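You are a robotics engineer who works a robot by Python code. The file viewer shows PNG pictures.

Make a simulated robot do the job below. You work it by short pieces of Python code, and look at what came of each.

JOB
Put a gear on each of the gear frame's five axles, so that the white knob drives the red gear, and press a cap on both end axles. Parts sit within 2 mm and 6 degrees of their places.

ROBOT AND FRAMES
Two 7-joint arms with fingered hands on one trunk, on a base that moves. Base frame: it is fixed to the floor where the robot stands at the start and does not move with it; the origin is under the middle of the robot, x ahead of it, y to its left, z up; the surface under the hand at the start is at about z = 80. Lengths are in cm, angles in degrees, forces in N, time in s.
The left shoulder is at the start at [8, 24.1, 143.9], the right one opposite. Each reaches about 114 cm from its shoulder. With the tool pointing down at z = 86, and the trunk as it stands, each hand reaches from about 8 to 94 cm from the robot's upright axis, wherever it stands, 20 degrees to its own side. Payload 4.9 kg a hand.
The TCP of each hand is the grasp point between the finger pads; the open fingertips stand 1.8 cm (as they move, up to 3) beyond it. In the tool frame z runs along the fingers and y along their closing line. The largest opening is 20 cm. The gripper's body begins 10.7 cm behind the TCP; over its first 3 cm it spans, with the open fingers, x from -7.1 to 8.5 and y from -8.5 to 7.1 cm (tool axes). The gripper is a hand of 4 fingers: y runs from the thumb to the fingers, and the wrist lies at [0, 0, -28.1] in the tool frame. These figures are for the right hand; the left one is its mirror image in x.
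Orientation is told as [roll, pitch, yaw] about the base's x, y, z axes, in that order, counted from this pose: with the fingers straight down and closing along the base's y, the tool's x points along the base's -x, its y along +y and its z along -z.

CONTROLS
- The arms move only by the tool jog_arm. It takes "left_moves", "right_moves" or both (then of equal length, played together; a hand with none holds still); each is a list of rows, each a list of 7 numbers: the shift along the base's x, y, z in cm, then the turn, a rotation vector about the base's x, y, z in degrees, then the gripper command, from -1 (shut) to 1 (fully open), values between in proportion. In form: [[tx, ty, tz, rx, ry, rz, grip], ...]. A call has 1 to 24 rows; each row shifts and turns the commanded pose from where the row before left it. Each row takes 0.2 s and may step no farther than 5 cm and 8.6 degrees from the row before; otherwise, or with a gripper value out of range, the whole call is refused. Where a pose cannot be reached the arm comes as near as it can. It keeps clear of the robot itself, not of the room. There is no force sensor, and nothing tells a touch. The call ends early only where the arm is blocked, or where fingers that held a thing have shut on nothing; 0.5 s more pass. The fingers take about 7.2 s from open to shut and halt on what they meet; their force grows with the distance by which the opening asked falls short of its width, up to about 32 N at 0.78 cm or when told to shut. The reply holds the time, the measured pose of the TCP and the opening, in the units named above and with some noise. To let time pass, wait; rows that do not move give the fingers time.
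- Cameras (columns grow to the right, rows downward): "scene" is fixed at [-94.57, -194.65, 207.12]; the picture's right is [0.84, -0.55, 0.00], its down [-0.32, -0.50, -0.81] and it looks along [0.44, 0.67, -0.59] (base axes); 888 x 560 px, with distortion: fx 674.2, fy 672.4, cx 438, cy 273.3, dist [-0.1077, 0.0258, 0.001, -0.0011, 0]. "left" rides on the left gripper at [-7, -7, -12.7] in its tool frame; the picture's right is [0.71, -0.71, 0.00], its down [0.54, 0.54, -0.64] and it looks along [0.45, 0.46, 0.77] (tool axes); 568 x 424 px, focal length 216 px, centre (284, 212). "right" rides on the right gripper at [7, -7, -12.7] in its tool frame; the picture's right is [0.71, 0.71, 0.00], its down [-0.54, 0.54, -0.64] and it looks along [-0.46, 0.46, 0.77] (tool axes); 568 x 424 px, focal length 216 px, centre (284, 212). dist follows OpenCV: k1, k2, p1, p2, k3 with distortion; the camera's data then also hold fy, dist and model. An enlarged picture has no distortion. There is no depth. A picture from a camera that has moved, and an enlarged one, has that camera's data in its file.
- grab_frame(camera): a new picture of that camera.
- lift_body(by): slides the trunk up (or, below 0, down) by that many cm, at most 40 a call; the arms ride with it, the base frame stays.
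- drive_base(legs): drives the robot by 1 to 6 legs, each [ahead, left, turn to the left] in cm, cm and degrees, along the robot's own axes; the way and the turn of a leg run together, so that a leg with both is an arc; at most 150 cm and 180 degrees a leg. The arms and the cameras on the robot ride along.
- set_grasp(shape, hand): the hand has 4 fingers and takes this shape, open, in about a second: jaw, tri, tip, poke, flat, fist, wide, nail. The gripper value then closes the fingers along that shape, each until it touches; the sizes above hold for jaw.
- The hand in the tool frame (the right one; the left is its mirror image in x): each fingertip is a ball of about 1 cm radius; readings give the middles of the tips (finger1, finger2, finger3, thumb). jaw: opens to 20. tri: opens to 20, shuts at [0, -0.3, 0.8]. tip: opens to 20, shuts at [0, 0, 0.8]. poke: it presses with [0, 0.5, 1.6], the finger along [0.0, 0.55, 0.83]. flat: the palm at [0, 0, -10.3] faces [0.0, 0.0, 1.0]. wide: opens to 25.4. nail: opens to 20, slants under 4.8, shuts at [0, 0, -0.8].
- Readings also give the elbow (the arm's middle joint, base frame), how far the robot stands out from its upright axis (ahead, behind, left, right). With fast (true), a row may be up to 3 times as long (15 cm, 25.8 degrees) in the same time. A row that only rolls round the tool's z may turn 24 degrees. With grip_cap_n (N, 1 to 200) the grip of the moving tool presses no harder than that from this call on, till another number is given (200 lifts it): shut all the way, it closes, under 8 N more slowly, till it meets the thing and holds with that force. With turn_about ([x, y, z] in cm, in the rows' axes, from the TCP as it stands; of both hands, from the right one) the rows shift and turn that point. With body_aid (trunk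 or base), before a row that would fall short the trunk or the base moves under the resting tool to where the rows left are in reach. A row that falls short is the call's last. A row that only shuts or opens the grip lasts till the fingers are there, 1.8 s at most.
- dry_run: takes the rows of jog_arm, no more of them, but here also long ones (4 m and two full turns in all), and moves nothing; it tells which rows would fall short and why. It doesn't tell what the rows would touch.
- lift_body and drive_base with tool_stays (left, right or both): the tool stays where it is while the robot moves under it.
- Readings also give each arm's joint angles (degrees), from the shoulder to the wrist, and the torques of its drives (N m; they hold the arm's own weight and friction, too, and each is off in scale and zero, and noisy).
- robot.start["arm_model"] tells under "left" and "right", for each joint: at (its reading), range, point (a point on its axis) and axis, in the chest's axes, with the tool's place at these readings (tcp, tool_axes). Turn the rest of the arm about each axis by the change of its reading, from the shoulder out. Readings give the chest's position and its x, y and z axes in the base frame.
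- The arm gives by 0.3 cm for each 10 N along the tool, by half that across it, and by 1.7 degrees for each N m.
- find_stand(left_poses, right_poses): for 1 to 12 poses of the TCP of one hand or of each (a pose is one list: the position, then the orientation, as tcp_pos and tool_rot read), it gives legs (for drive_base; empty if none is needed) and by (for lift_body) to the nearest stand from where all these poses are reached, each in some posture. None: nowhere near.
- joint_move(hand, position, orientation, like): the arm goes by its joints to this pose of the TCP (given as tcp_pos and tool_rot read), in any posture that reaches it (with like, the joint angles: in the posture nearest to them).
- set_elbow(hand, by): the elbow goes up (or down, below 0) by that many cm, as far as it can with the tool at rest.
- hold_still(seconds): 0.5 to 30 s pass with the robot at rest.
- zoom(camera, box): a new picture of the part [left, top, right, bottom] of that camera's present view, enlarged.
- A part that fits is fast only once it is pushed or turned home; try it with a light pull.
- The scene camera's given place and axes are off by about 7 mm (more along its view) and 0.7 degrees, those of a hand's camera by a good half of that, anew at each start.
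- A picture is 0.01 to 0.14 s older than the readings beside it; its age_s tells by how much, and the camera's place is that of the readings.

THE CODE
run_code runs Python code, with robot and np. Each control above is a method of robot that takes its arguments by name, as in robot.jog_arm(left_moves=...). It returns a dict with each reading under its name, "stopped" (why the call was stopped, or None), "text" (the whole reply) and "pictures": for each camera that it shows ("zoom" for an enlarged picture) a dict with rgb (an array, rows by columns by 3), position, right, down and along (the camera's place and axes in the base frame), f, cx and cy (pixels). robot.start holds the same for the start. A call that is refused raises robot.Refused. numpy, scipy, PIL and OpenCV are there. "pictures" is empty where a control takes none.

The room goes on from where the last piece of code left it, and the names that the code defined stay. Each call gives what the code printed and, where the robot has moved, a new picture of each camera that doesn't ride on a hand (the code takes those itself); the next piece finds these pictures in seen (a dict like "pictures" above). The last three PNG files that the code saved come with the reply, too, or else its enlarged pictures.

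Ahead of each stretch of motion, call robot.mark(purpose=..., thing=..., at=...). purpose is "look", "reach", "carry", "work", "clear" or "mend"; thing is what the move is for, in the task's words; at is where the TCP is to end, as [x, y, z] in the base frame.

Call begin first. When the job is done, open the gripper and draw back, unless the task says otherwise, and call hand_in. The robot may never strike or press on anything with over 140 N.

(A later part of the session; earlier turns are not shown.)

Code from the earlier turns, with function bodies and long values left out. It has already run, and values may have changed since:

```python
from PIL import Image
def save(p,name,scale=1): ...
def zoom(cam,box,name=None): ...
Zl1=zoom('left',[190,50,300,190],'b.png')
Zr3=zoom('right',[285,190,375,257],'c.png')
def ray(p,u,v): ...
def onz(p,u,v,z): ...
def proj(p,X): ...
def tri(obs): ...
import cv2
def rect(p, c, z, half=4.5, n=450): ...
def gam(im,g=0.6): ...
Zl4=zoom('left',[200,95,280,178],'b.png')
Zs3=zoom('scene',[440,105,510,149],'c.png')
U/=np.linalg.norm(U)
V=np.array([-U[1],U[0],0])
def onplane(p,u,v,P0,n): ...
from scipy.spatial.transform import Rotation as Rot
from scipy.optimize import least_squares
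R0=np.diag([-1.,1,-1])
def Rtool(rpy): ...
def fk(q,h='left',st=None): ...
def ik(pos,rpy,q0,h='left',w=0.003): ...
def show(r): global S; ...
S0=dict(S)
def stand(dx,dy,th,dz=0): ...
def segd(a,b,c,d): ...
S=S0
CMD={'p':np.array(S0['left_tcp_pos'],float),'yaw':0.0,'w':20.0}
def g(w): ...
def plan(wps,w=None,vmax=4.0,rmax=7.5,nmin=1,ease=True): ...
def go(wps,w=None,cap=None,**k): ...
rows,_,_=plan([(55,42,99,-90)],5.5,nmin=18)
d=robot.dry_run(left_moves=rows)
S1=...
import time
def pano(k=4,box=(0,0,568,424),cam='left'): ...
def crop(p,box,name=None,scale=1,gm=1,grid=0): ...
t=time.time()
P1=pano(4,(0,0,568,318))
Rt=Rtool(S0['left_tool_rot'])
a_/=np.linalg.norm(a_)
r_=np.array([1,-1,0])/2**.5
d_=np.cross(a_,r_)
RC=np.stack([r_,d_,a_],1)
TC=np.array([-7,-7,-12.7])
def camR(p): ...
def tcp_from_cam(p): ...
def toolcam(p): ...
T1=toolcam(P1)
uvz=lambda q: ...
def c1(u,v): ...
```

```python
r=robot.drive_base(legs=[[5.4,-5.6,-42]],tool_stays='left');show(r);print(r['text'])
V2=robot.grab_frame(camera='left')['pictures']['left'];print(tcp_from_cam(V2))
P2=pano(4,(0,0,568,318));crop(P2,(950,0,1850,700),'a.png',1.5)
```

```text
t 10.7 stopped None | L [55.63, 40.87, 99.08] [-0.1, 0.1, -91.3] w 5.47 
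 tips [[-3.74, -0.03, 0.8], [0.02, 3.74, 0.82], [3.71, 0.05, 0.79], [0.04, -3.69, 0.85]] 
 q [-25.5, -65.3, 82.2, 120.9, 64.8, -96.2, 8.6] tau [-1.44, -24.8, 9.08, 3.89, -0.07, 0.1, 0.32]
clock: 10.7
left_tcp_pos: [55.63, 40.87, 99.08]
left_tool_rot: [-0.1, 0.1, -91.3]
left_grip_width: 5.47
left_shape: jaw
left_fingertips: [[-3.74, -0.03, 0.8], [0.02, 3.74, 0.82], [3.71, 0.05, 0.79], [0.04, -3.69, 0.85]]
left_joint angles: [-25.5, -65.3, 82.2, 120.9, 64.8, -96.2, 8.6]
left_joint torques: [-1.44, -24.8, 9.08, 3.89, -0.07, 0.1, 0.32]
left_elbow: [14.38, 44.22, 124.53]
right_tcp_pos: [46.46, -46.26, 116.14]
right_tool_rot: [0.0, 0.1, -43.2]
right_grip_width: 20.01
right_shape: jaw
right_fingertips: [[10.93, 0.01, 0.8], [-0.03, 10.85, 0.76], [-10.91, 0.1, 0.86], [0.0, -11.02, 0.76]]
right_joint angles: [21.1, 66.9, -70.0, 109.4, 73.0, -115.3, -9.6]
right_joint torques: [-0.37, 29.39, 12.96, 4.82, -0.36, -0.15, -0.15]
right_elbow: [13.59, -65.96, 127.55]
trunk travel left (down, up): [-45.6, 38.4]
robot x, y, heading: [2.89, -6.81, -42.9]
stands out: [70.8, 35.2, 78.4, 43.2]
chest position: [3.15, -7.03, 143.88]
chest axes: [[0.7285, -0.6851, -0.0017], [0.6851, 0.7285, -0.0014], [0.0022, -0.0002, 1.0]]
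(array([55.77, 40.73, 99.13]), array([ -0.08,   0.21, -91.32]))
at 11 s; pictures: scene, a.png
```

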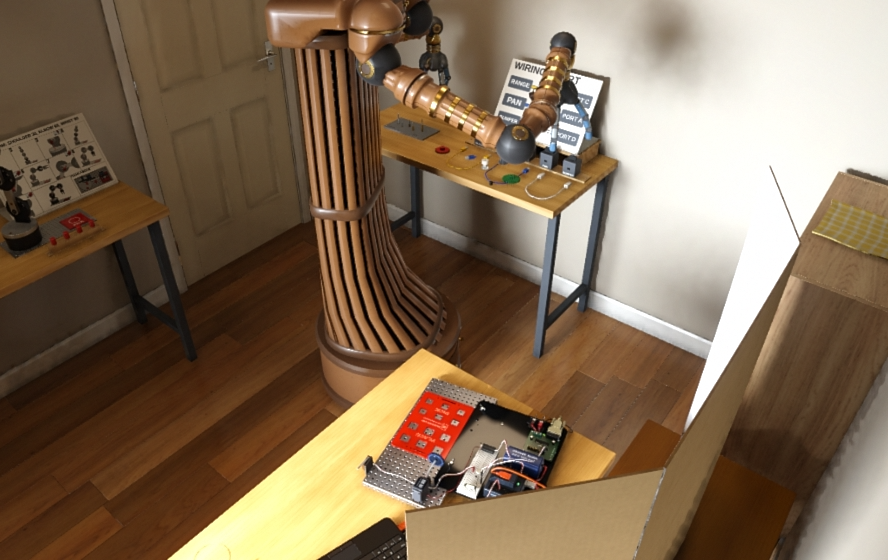

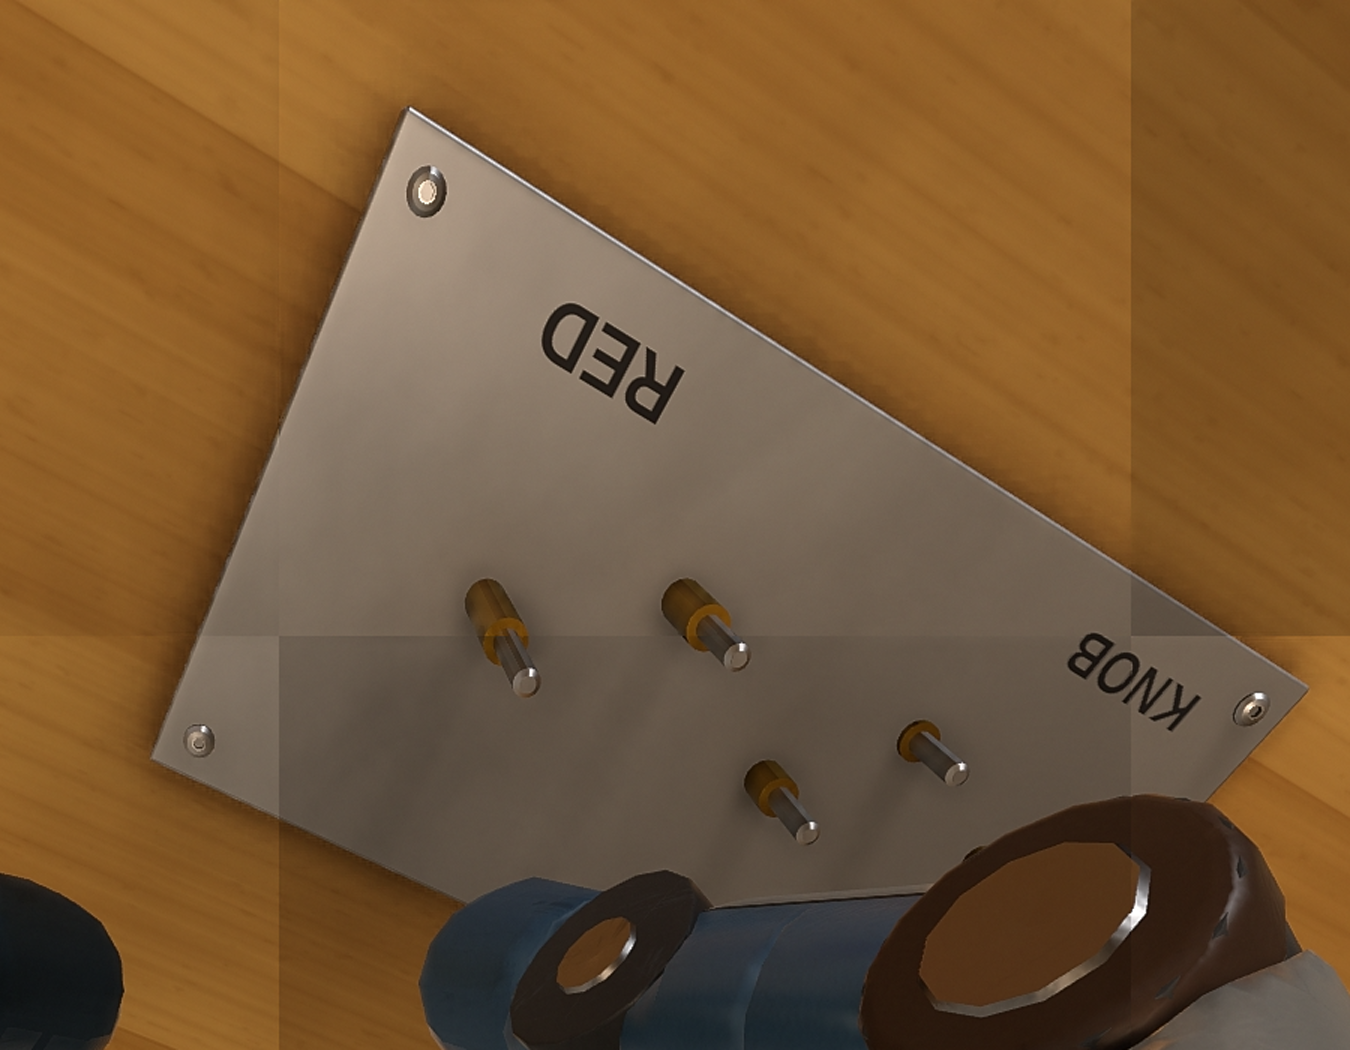

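```python
CMD['p']=np.array([55.75,40.75,99.12]);CMD['yaw']=-91.32
def xy(u,v): return (u*U+v*V)[:2]
wps=[(*xy(73,9.5),92,-110),(*xy(78,5),88,-116.3)]
rows,_,_=plan(wps,5.0,vmax=3);d=robot.dry_run(left_moves=rows);print(d['text'])
if 'every row is in reach' in d['text']:
    r=go(wps,5.0,vmax=3)
    P3=pano(4,(0,0,568,318));print(tcp_from_cam(P3));crop(P3,(0,0,2272,1300),'a.png',0.65)
```

```text
every row is in reach
left fingertips at the last pose, as now bent (base frame): [[70.6, 26.4, 87.3], [75.6, 28.1, 87.3], [73.9, 33.1, 87.3], [68.9, 31.4, 87.3]]
t 13.7 stopped None | L [72.07, 29.71, 88.06] [-0.1, 0.2, -116.0] w 4.97 
 tips [[-3.42, -0.02, 0.85], [-0.04, 3.44, 0.75], [3.48, 0.03, 0.83], [-0.02, -3.53, 0.78]] 
 q [-50.8, -54.3, 82.2, 104.2, 53.4, -91.9, -6.0] tau [-0.18, -24.9, 8.57, 5.44, -0.04, 0.04, 0.33]
 cmd [  72.28   29.73   88.   -116.3 ] err [-0.21 -0.02  0.06]
(array([72.1, 29.6, 88. ]), array([   0.01,    0.31, -116.02]))
at 14 s; pictures: scene, a.png
```

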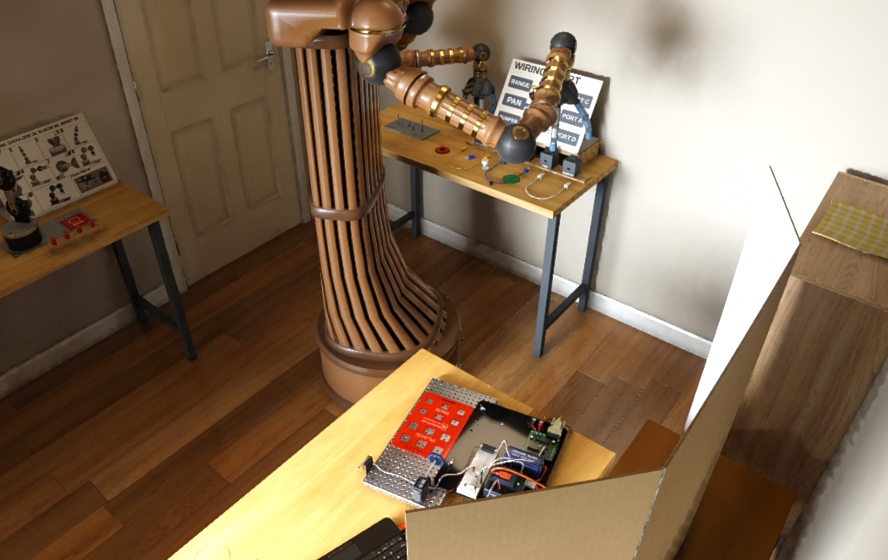

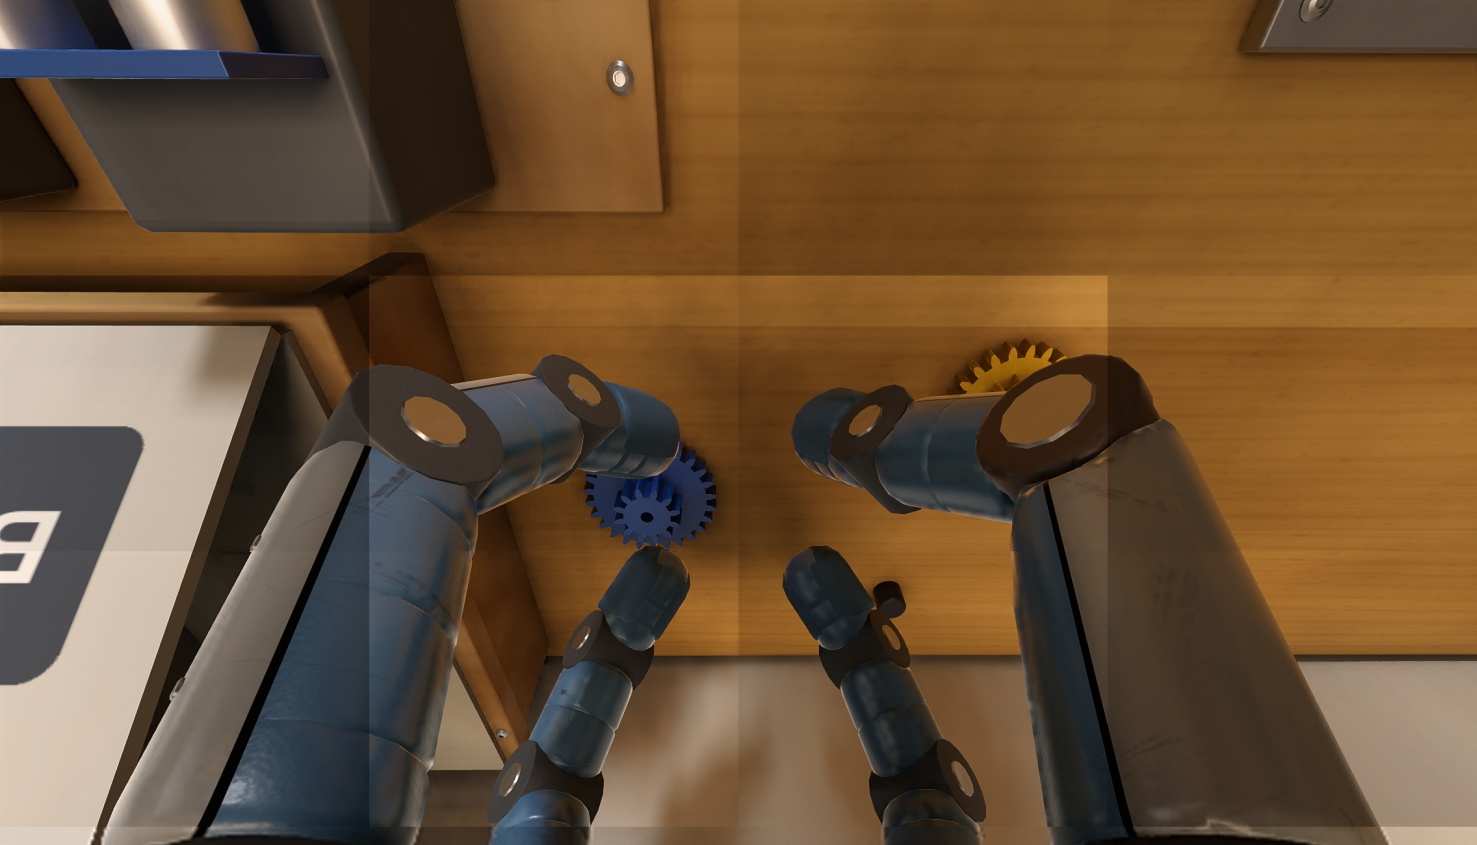

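```python
VIEW={'0a':Zl4,'0b':Zl1,'1':P1,'2':P2,'3':P3}
POSE={'0a':'0','0b':'0','1':'1','2':'2','3':'3'}
OBS={}
def add(v,**k):
    for n,uv in k.items(): OBS[(v,n)]=np.array(uv,float)
h=lambda u,v:(u/2,v/2)
add('0a',t1=h(378,776),t2=h(520,621),t3=h(448,491),t4=h(615.5,382),t5=h(580,174),sD=h(163,687),cD=h(122,697))
add('0b',sA=(228,47),sB=(388,135),sC=(279,391))
add('1',t2=c1(884,776),t3=c1(734,832),t4=c1(658,652),t5=c1(444,672),sA=c1(128,726),sB=c1(354,174),sC=c1(1183,723),cA=c1(83,740),cB=c1(337,89),cC=c1(1236,705),s1=(457,255),s3=(141,816),blue=(428,647),bc=(493,372),foot=(289,753),cap=(726,847))
add('2',t2=c1(957,773),t3=c1(808,833),t4=c1(737,657),t5=c1(527,683),sA=c1(199,742),sB=c1(427,192),sC=c1(1255,710),cA=c1(153,758),cB=c1(410,108),cC=c1(1308,689))
k=lambda u,v:(u/.65,v/.65)
add('3',s1=k(619,78),s3=k(501,734),blue=k(647,517),bc=k(662,211),sA=k(1320,5),foot=k(549,656),cap=k(891,605),cA=k(1261,50))
def montage(items,name,half=20,cell=200,cols=7,gm=0.7):
    ims=[]
    for lab,p,uv in items:
        s=cell/(2*half)
        M=np.array([[s,0,cell/2-s*uv[0]+0.5*s-0.5],[0,s,cell/2-s*uv[1]+0.5*s-0.5]])
        im=gam(cv2.warpAffine(np.asarray(p['rgb']).astype(np.uint8),M,(cell,cell),flags=cv2.INTER_CUBIC),gm)
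        c=cell//2
        im[c-1:c+1,c-1:c+1]=(255,0,0)
        for a,b in((0,c-45),(c+45,cell)): im[c,a:b]=(0,255,0);im[a:b,c]=(0,255,0)
        im[0]=0;im[:,0]=0
        cv2.putText(im,lab,(3,14),cv2.FONT_HERSHEY_SIMPLEX,0.5,(255,255,255),1);ims.append(im)
    while len(ims)%cols: ims.append(np.zeros_like(ims[0]))
    Image.fromarray(np.vstack([np.hstack(ims[i:i+cols]) for i in range(0,len(ims),cols)])).save(name)
montage([(v+' '+n,VIEW[v],uv) for (v,n),uv in OBS.items()],'a.png')
crop(P3,(780,520,1460,1080),'b.png',2,0.6)
```

```text
at 14 s; pictures: a.png, b.png
```

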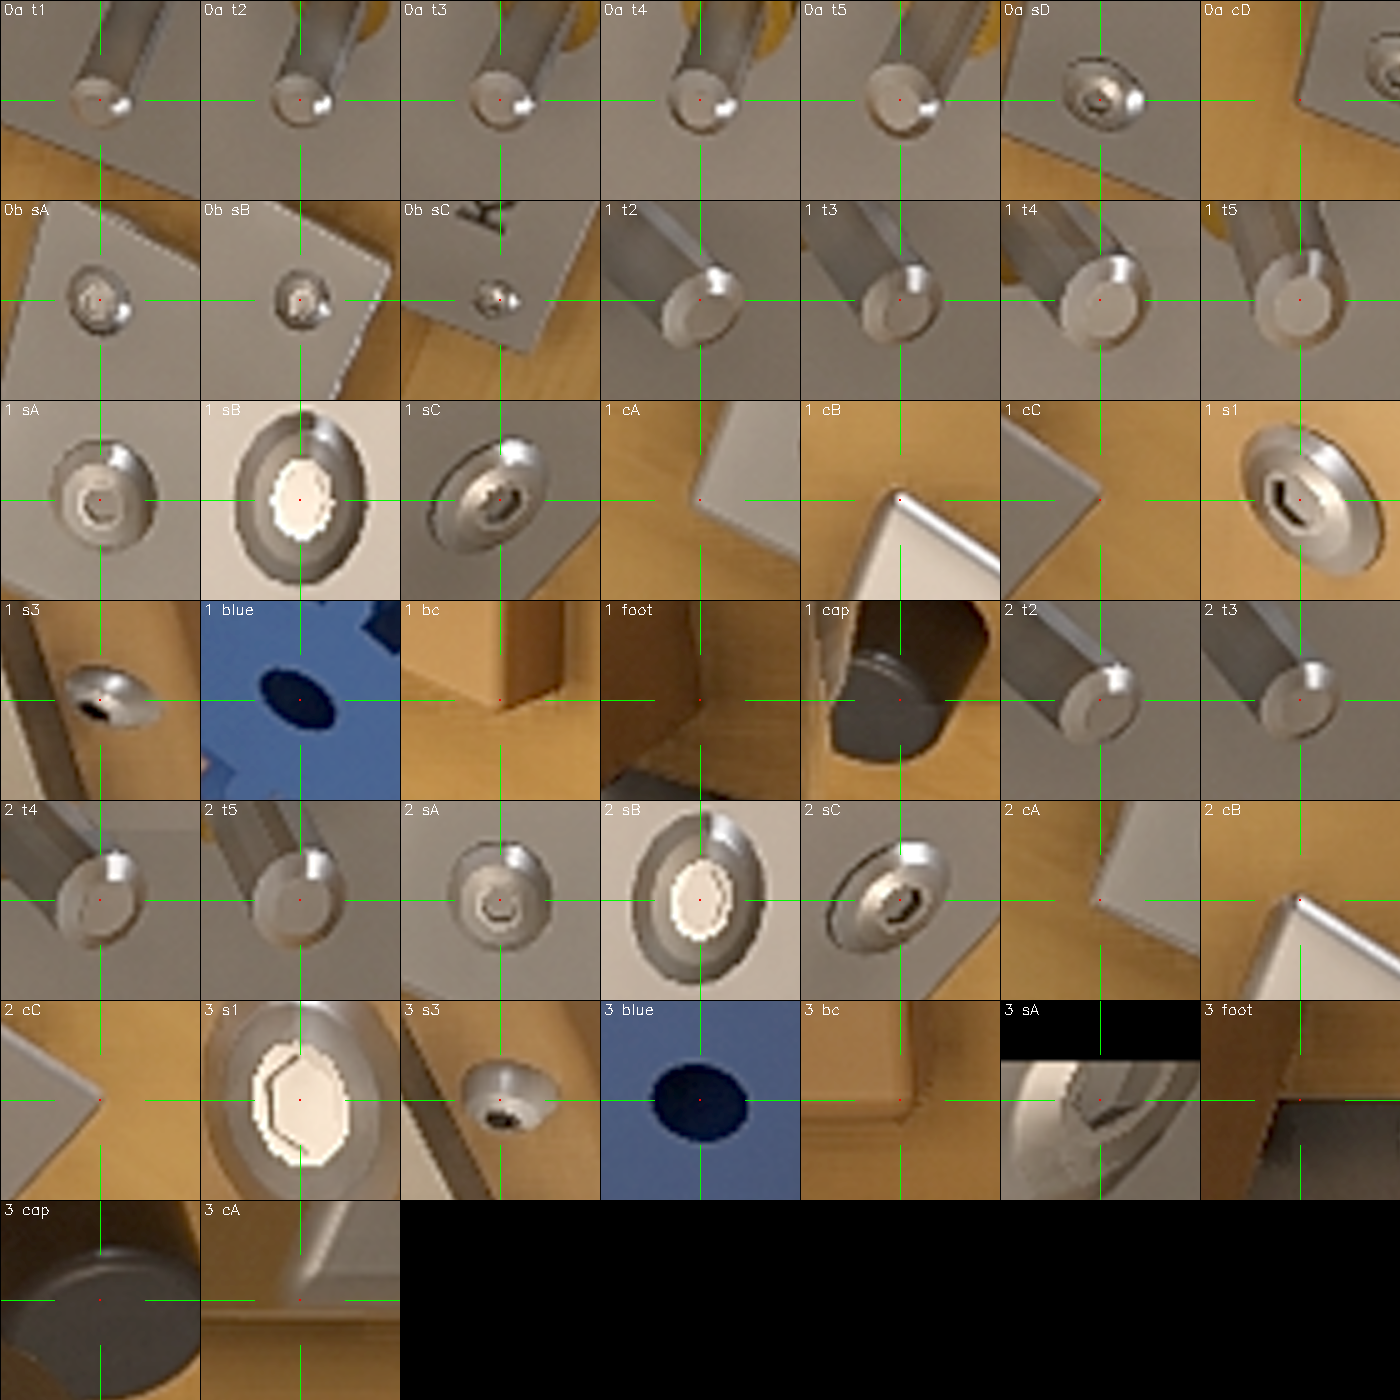

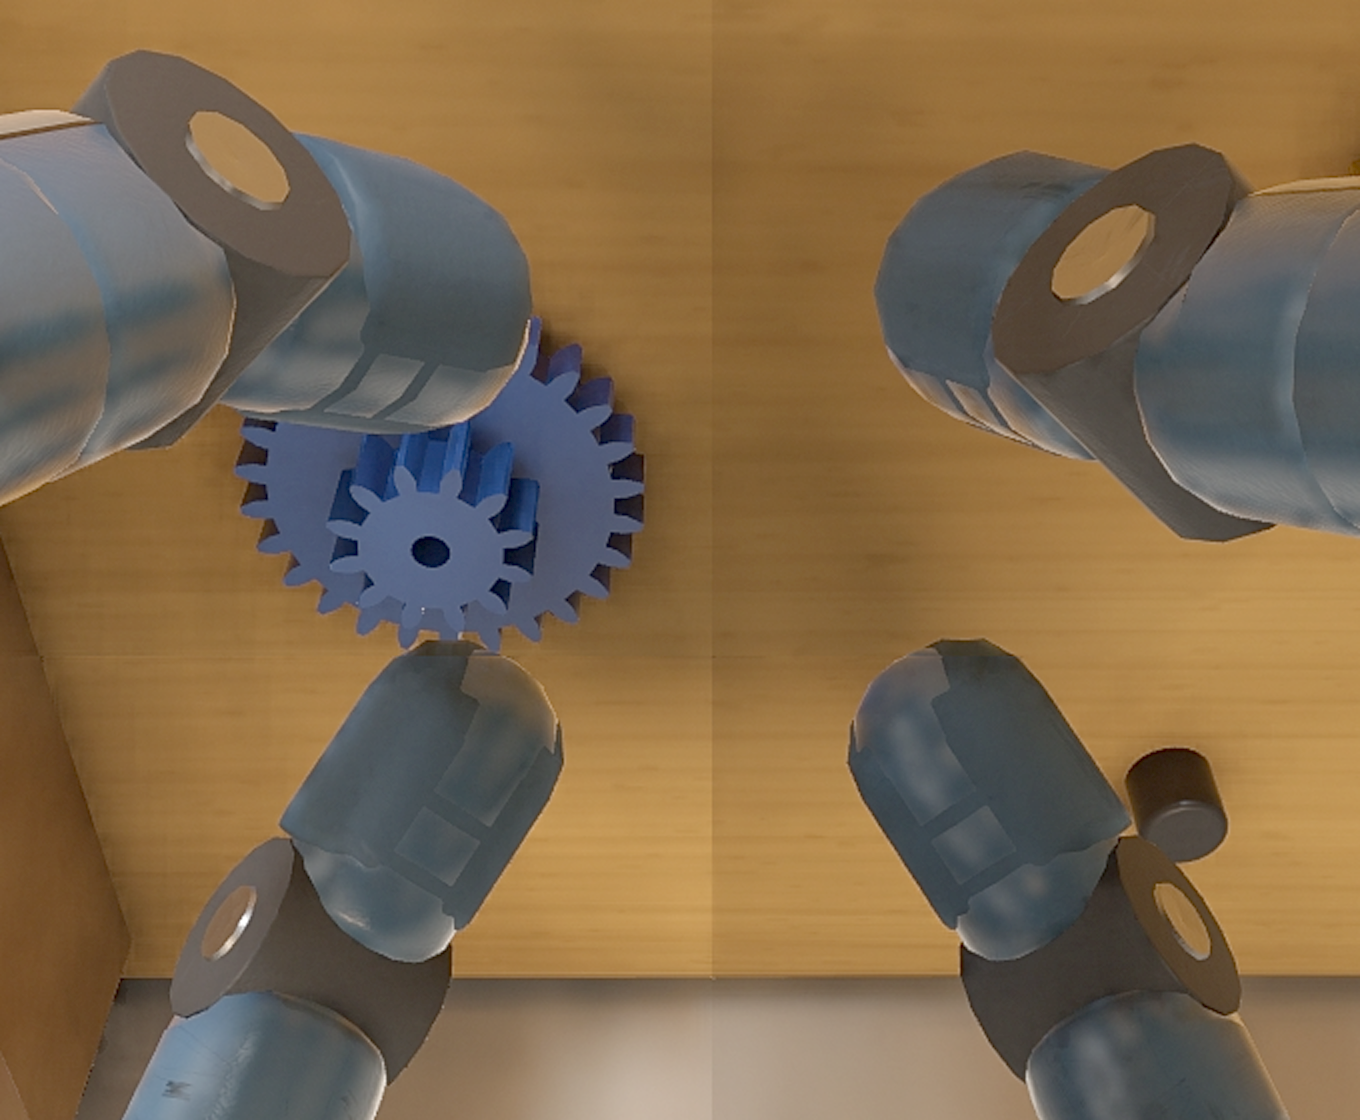

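```python
def fix(v,n,dx,dy,s=5): OBS[(v,n)]=OBS[(v,n)]+np.array([dx,dy])/s
for a in [('0a','t1',-5,8),('0a','t2',-3,7),('0a','t3',-3,6),('0a','t4',-1,6),('0a','t5',-1,4),('0a','sD',0,-1),
 ('1','t2',4,12),('1','t3',2,10),('1','t4',4,6),('1','t5',3,4),('1','sA',0,4),('1','sB',2,0),('1','sC',3,3),('1','s1',-8,0),('1','s3',-5,11),('1','blue',-3,-1),('1','cap',-15,12),('1','cA',-6,0),('1','cB',0,-7),('1','cC',0,-9),('1','foot',2,8),
 ('2','t2',6,10),('2','t3',4,8),('2','t4',5,8),('2','t5',3,6),('2','sA',0,3),('2','sB',1,0),('2','sC',3,4),('2','cA',-6,0),('2','cB',-2,-6),('2','cC',2,-1),
 ('3','s1',1,3),('3','s3',0,19),('3','blue',0,2),('3','sA',8,-18),('3','cap',8,28)]: fix(*a)
for kk in [('1','bc'),('3','bc'),('3','cA')]: OBS.pop(kk)
c3=lambda u,v:(780+u/2,520+v/2)
OBS[('3','foot')]=np.array(c3(130,942))
SIL=[]
for c,pts in [((-3.5,0,.8),[(505,215),(527,260),(532,315),(522,360),(492,402)]),((0,-3.5,.8),[(925,195),(887,237),(874,290),(884,345),(915,388)]),
 ((0,3.5,.8),[(385,672),(420,641),(470,641),(510,660),(543,692),(563,740),(562,765)]),((3.5,0,.8),[(848,760),(852,725),(872,685),(905,656),(945,639),(985,640),(1022,668)])]:
    for uv in pts: SIL.append((P3,np.array(c3(*uv)),np.array(c)))
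SIG={('3','sA'):4,('1','foot'):3,('3','foot'):3,('1','cap'):1.5,('3','cap'):1.5}
PR={}
def addpose(k,p,st):
    t,e=tcp_from_cam(p)
    PR[k]=(t,e,np.array(st['left_tcp_pos']),np.array(st['left_tool_rot']))
addpose('0',Zl4,S0);addpose('1',P1,P1['S']);addpose('2',P2,P2['S']);addpose('3',P3,P3['S'])
CAL={'m':np.zeros(6),'pose':{},'X':{}}
def mkcam(p,pose,m=None):
    m=CAL['m'] if m is None else m
    R=Rtool(pose[3:]);Rc=R@Rot.from_rotvec(np.radians(m[3:])).as_matrix()@RC
    q=dict(p);q.update(position=pose[:3]+R@(TC+m[:3]),right=Rc[:,0],down=Rc[:,1],along=Rc[:,2]);return q
wrap=lambda a:(np.asarray(a)+180)%360-180
EXTRA=[]
def BA(verbose=True,sc=(0.06,0.06),sr=(0.1,0.1)):
    ks=list(PR);cnt={}
    for (v,n) in OBS: cnt.setdefault(n,set()).add(POSE[v])
    ns=[n for n in cnt if len(cnt[n])>1]
    x0=[CAL['m'],[1.0]]+[CAL['pose'].get(k,np.r_[PR[k][0],PR[k][1]]) for k in ks]
    for n in ns: x0.append(CAL['X'][n] if n in CAL['X'] else tri([(mkcam(VIEW[v],np.r_[PR[POSE[v]][0],PR[POSE[v]][1]]),*uv) for (v,nn),uv in OBS.items() if nn==n])[0])
    x0=np.concatenate(x0);ob=[(v,n,uv) for (v,n),uv in OBS.items() if n in ns]
    def un(x): return x[:6],x[6],{k:x[7+6*i:13+6*i] for i,k in enumerate(ks)},{n:x[7+6*len(ks)+3*i:10+6*len(ks)+3*i] for i,n in enumerate(ns)}
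    def f(x):
        m,rb,po,X=un(x);cams={v:mkcam(VIEW[v],po[POSE[v]],m) for v in VIEW}
        res=[(proj(cams[v],X[n])-uv)/SIG.get((v,n),0.5) for v,n,uv in ob]
        res+=[m[:3]/0.25,m[3:]/0.25,[(rb-1)/0.03]]
        for k in ks: res+=[(po[k][:3]-PR[k][0])/sc[0],wrap(po[k][3:]-PR[k][1])/sc[1],(po[k][:3]-PR[k][2])/sr[0],wrap(po[k][3:]-PR[k][3])/sr[1]]
        tc={}
        for p,uv,c in SIL:
            if id(p) not in tc: tc[id(p)]=mkcam(p,np.zeros(6),m)
            o,d=ray(tc[id(p)],*uv);res.append([(np.linalg.norm(np.cross(R0@c-o,d))-rb)/0.04])
        for e in EXTRA: res.append(e(m,po,X))
        return np.concatenate(res)
    s=least_squares(f,x0,loss='soft_l1',f_scale=2,x_scale='jac');m,rb,po,X=un(s.x)
    sd=np.sqrt(np.diag(np.linalg.inv(s.jac.T@s.jac)));sm,_,spo,sX=un(sd)
    CAL.update(m=m,pose=po,X=X)
    print('mount',m,'sd',sm,'rb',round(rb,3),'cost',round(s.cost,1),'dof',len(s.fun)-len(x0))
    for i,(v,n,uv) in enumerate(ob):
        e=s.fun[2*i:2*i+2]
        if np.abs(e).max()>2.2: print('  res',v,n,e*SIG.get((v,n),0.5))
    if verbose:
        for k in ks: print(k,po[k],'d_cam',po[k][:3]-PR[k][0],wrap(po[k][3:]-PR[k][1]),'d_read',po[k][:3]-PR[k][2])
        for n in ns: print(n,X[n],sX[n],'uv',round(X[n]@U,2),round(X[n]@V,2))
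BA()
def C(v): return mkcam(VIEW[v],CAL['pose'][POSE[v]])
```

```text
mount [ 0.43  0.35  0.66  0.12 -0.07  0.02] sd [0.06 0.06 0.08 0.1  0.12 0.13] rb 1.045 cost 29.5 dof 79
0 [ 46.56  35.82 115.52  -0.02   0.05   0.07] d_cam [ 0.07 -0.03  0.03] [0.   0.01 0.01] d_read [-0.17  0.07 -0.05]
1 [ 54.84  42.11  99.04   0.07   0.18 -89.85] d_cam [-0.02  0.02  0.03] [-0.03 -0.03 -0.02] d_read [-0.01 -0.04 -0.07]
2 [ 55.76  40.77  99.1   -0.08   0.22 -91.3 ] d_cam [-0.01  0.03 -0.03] [0.01 0.01 0.02] d_read [ 0.13 -0.1   0.02]
3 [  72.08   29.63   88.01   -0.02    0.28 -116.02] d_cam [-0.03  0.03  0.02] [-0.03 -0.03  0.  ] d_read [ 0.01 -0.08 -0.05]
t2 [45.83 51.55 83.08] [0.06 0.19 0.32] uv 59.94 34.15
t3 [48.75 49.76 84.16] [0.05 0.15 0.26] uv 62.12 31.51
t4 [47.86 45.19 85.35] [0.05 0.13 0.28] uv 59.82 27.47
t5 [50.74 42.24 86.77] [0.05 0.08 0.21] uv 61.6 23.75
sA [57.12 39.74 80.84] [0.05 0.05 0.15] uv 66.85 19.34
sB [47.08 36.37 80.6 ] [0.05 0.06 0.26] uv 56.25 19.36
sC [40.58 55.65 81.94] [0.13 0.33 0.46] uv 56.27 39.71
cA [58.23 39.23 80.47] [0.2  0.1  0.61] uv 67.73 18.5
cB [46.48 35.3  80.17] [0.06 0.06 0.52] uv 55.34 18.54
cC [39.31 56.71 80.94] [0.25 0.58 0.8 ] uv 55.41 41.12
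s1 [64.14 23.71 80.84] [0.07 0.05 0.14] uv 68.36 1.91
s3 [86.09 24.11 87.05] [0.21 0.08 0.17] uv 89.27 -4.75
blue [77.14 27.57 81.74] [0.11 0.06 0.16] uv 81.91 1.39
foot [88.6  24.6  79.89] [0.75 0.17 0.59] uv 91.81 -5.1
cap [79.49 40.24 80.73] [0.17 0.1  0.21] uv 88.2 12.64
at 14 s; pictures: none, as the robot has not moved
```

```python
def copl(m,po,X):
    out=[]
    for grp in (['sA','sB','sC','sD'],['cA','cB','cC','cD']):
        zz=np.array([X[n][2] for n in grp if n in X]);out+=list((zz-zz.mean())/0.02)
    return np.array(out)
EXTRA[:]=[copl]
sv=SIL[:];SIL[:]=[];BA(False);SIL[:]=sv;BA()
Z3=zoom('left',[205,155,300,226]);VIEW['3z']=Z3;POSE['3z']='3'
b=CAL['X']['blue']
ims=[]
for zz in (b[2],b[2]-1.2):
    im=gam(rect(C('3z'),b,zz,3.5,700),0.7)
    for rr in (0.25,0.95,1.4,2.35,2.8): cv2.circle(im,(350,350),int(rr*100),(255,255,255),1)
    ims.append(im)
Image.fromarray(np.hstack(ims)).save('a.png')
```

```text
mount [ 0.34  0.14 -0.   -0.12  0.11  0.01] sd [0.1  0.1  0.25 0.12 0.15 0.18] rb 1.0 cost 17.4 dof 61
mount [ 0.44  0.33  0.67  0.06 -0.09  0.06] sd [0.06 0.06 0.08 0.1  0.12 0.13] rb 1.045 cost 32.7 dof 85
  res 0b sC [-0.95  1.27]
0 [ 46.56  35.8  115.51  -0.02   0.06   0.04] d_cam [ 0.07 -0.05  0.03] [ 0.    0.02 -0.02] d_read [-0.17  0.05 -0.06]
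1 [ 54.84  42.12  99.05   0.06   0.19 -89.83] d_cam [-0.02  0.03  0.04] [-0.04 -0.02 -0.  ] d_read [-0.01 -0.03 -0.06]
2 [ 55.76  40.78  99.08  -0.07   0.2  -91.3 ] d_cam [-0.02  0.05 -0.04] [ 0.01 -0.01  0.02] d_read [ 0.13 -0.09  0.  ]
3 [  72.09   29.63   88.03   -0.02    0.28 -116.01] d_cam [-0.02  0.03  0.03] [-0.03 -0.03  0.  ] d_read [ 0.02 -0.08 -0.03]
t2 [45.83 51.71 82.82] [0.06 0.18 0.31] uv 59.98 34.29
t3 [48.76 49.85 83.99] [0.05 0.14 0.25] uv 62.17 31.6
t4 [47.87 45.25 85.21] [0.05 0.12 0.28] uv 59.84 27.52
t5 [50.75 42.27 86.69] [0.05 0.08 0.2 ] uv 61.62 23.78
sA [57.14 39.75 80.82] [0.05 0.05 0.15] uv 66.87 19.34
sB [47.1  36.36 80.81] [0.05 0.06 0.15] uv 56.27 19.35
sC [40.3  56.43 80.82] [0.07 0.11 0.15] uv 56.26 40.54
cA [58.3  39.26 80.27] [0.13 0.07 0.4 ] uv 67.81 18.51
cB [46.5  35.31 80.27] [0.05 0.06 0.4 ] uv 55.36 18.54
cC [39.14 57.19 80.27] [0.13 0.29 0.4 ] uv 55.4 41.63
s1 [64.15 23.71 80.84] [0.07 0.05 0.14] uv 68.37 1.9
s3 [86.11 24.1  87.06] [0.21 0.08 0.17] uv 89.29 -4.77
blue [77.16 27.56 81.75] [0.11 0.06 0.16] uv 81.92 1.38
foot [88.66 24.57 79.88] [0.76 0.17 0.6 ] uv 91.86 -5.14
cap [79.53 40.24 80.72] [0.17 0.1  0.21] uv 88.23 12.63
at 14 s; pictures: a.png
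```

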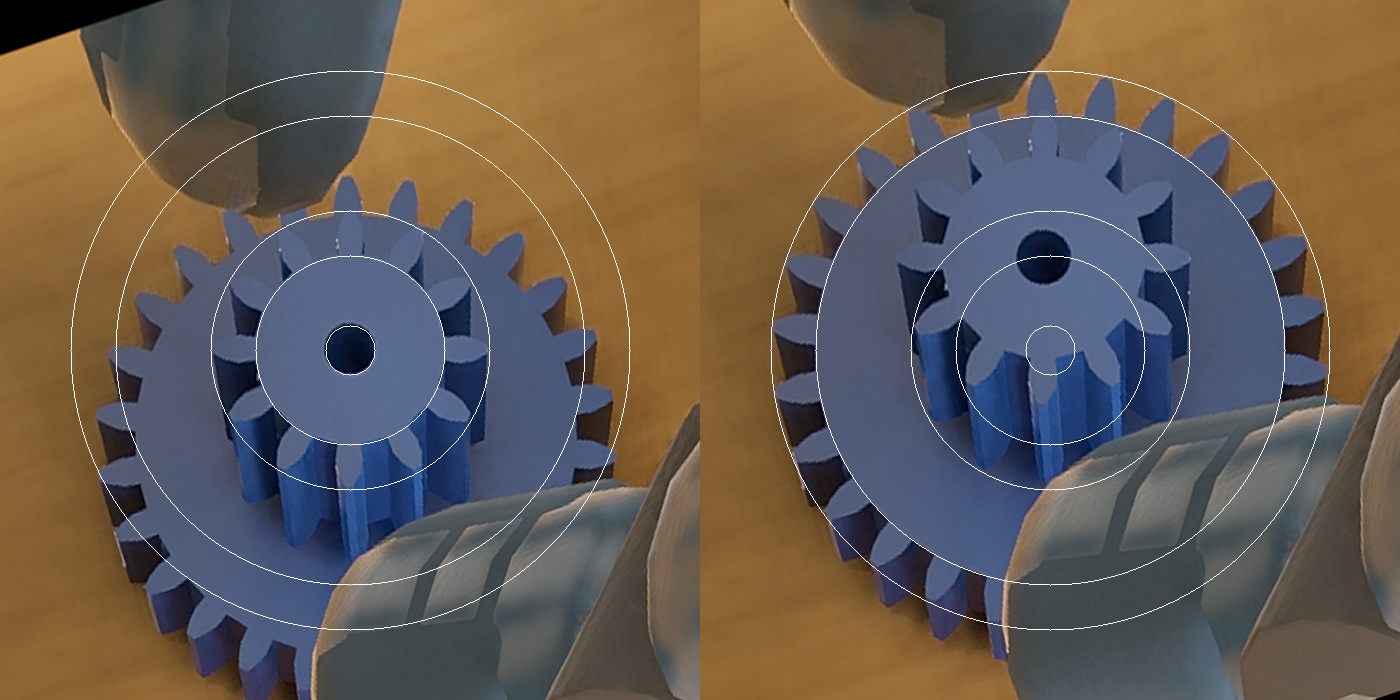

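```python
T3=mkcam(P3,np.zeros(6))
def pinfit(obs):
    # obs: finger1(-x), finger2(+y), finger3(+x)
    def f(x):
        r,s,z=x;pts=[(-r,-s,z),(-s,r,z),(r,-s,z)]
        return np.concatenate([proj(T3,R0@np.array(q))-uv for q,uv in zip(pts,obs)])
    s=least_squares(f,[6,1,-3]);return s.x,s.fun
print(pinfit([c3(238,157),c3(225,921),c3(1184,921)]))
print(pinfit([k(434,420),k(510,778),k(963,778)]))
crop(P3,(300,350,900,1250),'a.png',1.3,0.6)
print(uvz(tri([(C('3'),*k(316,306)),(C('1'),22,322)])[0]),uvz(tri([(C('3'),*k(272,327)),(C('1'),22,322)])[0]))
for zz in(86.8,87,87.2):print([uvz(onz(C('1'),*uv,zz))[1:] for uv in[(22,322),(177,871)]],[uvz(onz(C('3'),*k(*uv),zz))[1:] for uv in[(316,306),(505,757),(272,327)]])
```

```text
(array([ 5.39,  1.03, -1.03]), array([ 0.54, -0.65,  1.01,  0.57,  0.26,  0.37]))
(array([ 7.02,  1.08, -4.77]), array([ 0.93, -1.36,  0.22,  1.29, -1.45,  1.17]))
(array([70.02, 18.92, 86.63]), np.float64(72.39), np.float64(-4.52)) (array([71.69, 17.3 , 84.97]), np.float64(73.45), np.float64(-6.59))
[(np.float64(72.29), np.float64(-4.28)), (np.float64(92.1), np.float64(-4.33))] [(np.float64(72.31), np.float64(-4.47)), (np.float64(91.35), np.float64(-5.22)), (np.float64(72.77), np.float64(-5.69))]
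[(np.float64(72.17), np.float64(-4.1)), (np.float64(91.81), np.float64(-4.14))] [(np.float64(72.25), np.float64(-4.32)), (np.float64(91.01), np.float64(-5.07)), (np.float64(72.71), np.float64(-5.53))]
[(np.float64(72.04), np.float64(-3.91)), (np.float64(91.52), np.float64(-3.96))] [(np.float64(72.19), np.float64(-4.18)), (np.float64(90.66), np.float64(-4.92)), (np.float64(72.64), np.float64(-5.37))]
at 14 s; pictures: a.png
```

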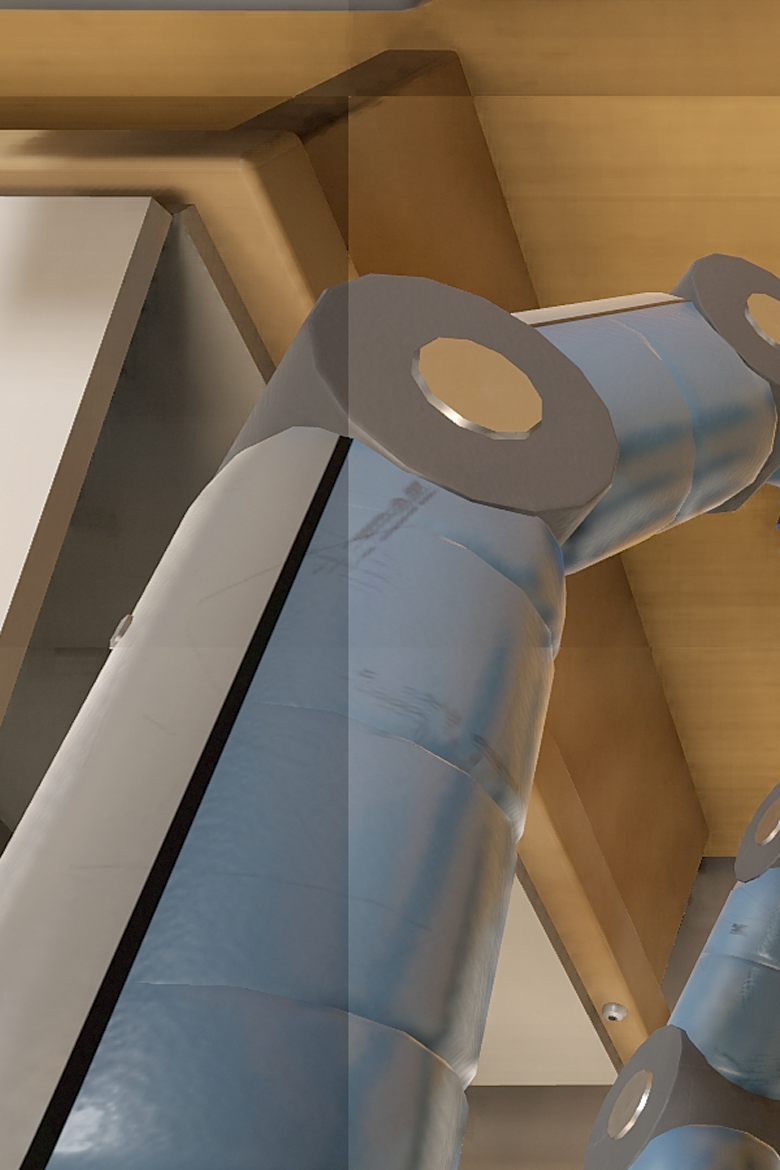

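```python
def RZ(a): return Rot.from_euler('z',a,degrees=True)
def setpose(po): CMD['p']=np.array(po[:3],float);CMD['R']=Rot.from_euler('xyz',po[3:],degrees=True);CMD['yaw']=float(po[5])
def plan(wps,w=None,vmax=4.0,rmax=7.5,nmin=1,ease=True):
    """wps: list of (pos, Rotation or None[, width])"""
    Ps=[CMD['p']];Rs=[CMD['R']];Ws=[]
    w=CMD['w'] if w is None else w
    for wp in wps:
        Ps.append(np.array(wp[0],float));Rs.append(wp[1] if wp[1] is not None else Rs[-1])
        if len(wp)>2: w=wp[2]
        Ws.append(w)
    vm=np.broadcast_to(vmax,len(wps))
    dr=[(Rs[i+1]*Rs[i].inv()).as_rotvec() for i in range(len(wps))]
    c=np.array([max(np.linalg.norm(Ps[i+1]-Ps[i])/vm[i],np.degrees(np.linalg.norm(dr[i]))/rmax,1e-6) for i in range(len(wps))])
    T=np.r_[0,np.cumsum(c)];n=max(nmin,int(np.ceil(T[-1]+(1 if ease and T[-1]>1.5 else 0))))
    v=np.ones(n)
    if ease and n>2: v[0]=v[-1]=0.5
    rows=[];p0,r0=Ps[0],Rs[0]
    for s in np.cumsum(v)/v.sum()*T[-1]:
        i=min(np.searchsorted(T,s-1e-9)-1,len(c)-1);a=(s-T[i])/c[i]
        p=Ps[i]+a*(Ps[i+1]-Ps[i]);R=Rot.from_rotvec(dr[i]*a)*Rs[i]
        rows.append([float(x) for x in np.r_[p-p0,np.degrees((R*r0.inv()).as_rotvec()),g(Ws[i])]]);p0,r0=p,R
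    return rows,Ps[-1],Rs[-1],w
def go(wps,w=None,cap=None,tail=(),check=True,**k):
    rows,p,R,w=plan(wps,w,**k)
    for tw in tail: rows.append([0,0,0,0,0,0,g(tw)]);w=tw
    if check and len(rows)<=24:
        d=robot.dry_run(left_moves=rows)
        if 'every row is in reach' not in d['text']: raise RuntimeError(d['text'])
    kw={} if cap is None else {'grip_cap_n':cap}
    for i in range(0,len(rows),24):
        r=robot.jog_arm(left_moves=rows[i:i+24],**kw)
        if r['stopped']: show(r);raise RuntimeError('STOPPED '+r['text'])
    CMD.update(p=p,R=R,w=w,yaw=R.as_euler('xyz',degrees=True)[2])
    show(r);print(' rows',len(rows),'cmd',p,R.as_euler('xyz',degrees=True),'err',np.array(r['left_tcp_pos'])-p);return r
def snap(k,box=(0,0,568,318)):
    p=pano(4,box);VIEW[k]=p;POSE[k]=k;addpose(k,p,S)
    VIEW[k+'z']=zoom('left',[224,130,344,220]);POSE[k+'z']=k
    CAL['pose'][k]=np.r_[0.73*PR[k][0]+0.27*PR[k][2],PR[k][1]+0.27*wrap(PR[k][3]-PR[k][1])]
    print('view',k,'pose',CAL['pose'][k]);return p
setpose(CAL['pose']['3'])
Rg=Rot.from_rotvec(U*np.radians(-5))*RZ(-116.3)
b=CAL['X']['blue'];tz=Rg.apply([0,0,-1])
tgt=np.r_[b[:2],81.72]+0.15*V-0.8*tz;print(tgt)
r=go([(tgt+[0,0,1.9]+0.3*V,Rg)],3.7,vmax=1.6)
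P4=snap('4');crop(P4,(0,0,2272,1300),'a.png',0.65,0.7);crop(VIEW['4z'],(0,0,568,424),'b.png',2,0.7)
```

```text
[77.09 27.77 82.52]
t 15.2 stopped None | L [77.09, 28.23, 84.61] [3.5, -3.6, -116.5] w 3.81 
 tips [[-2.75, -0.05, 0.77], [0.04, 2.72, 0.79], [2.71, -0.09, 0.77], [0.11, -2.83, 0.79]] 
 q [-57.1, -52.0, 85.7, 93.8, 56.0, -86.0, -10.6] tau [-0.05, -26.05, 8.09, 5.92, 0.07, 0.13, 0.35]
 rows 5 cmd [76.99 28.05 84.42] [   3.54   -3.53 -116.41] err [0.1  0.18 0.19]
view 4 pose [  77.1    28.14   84.44    3.6    -3.48 -116.5 ]
at 15 s; pictures: scene, a.png, b.png
```

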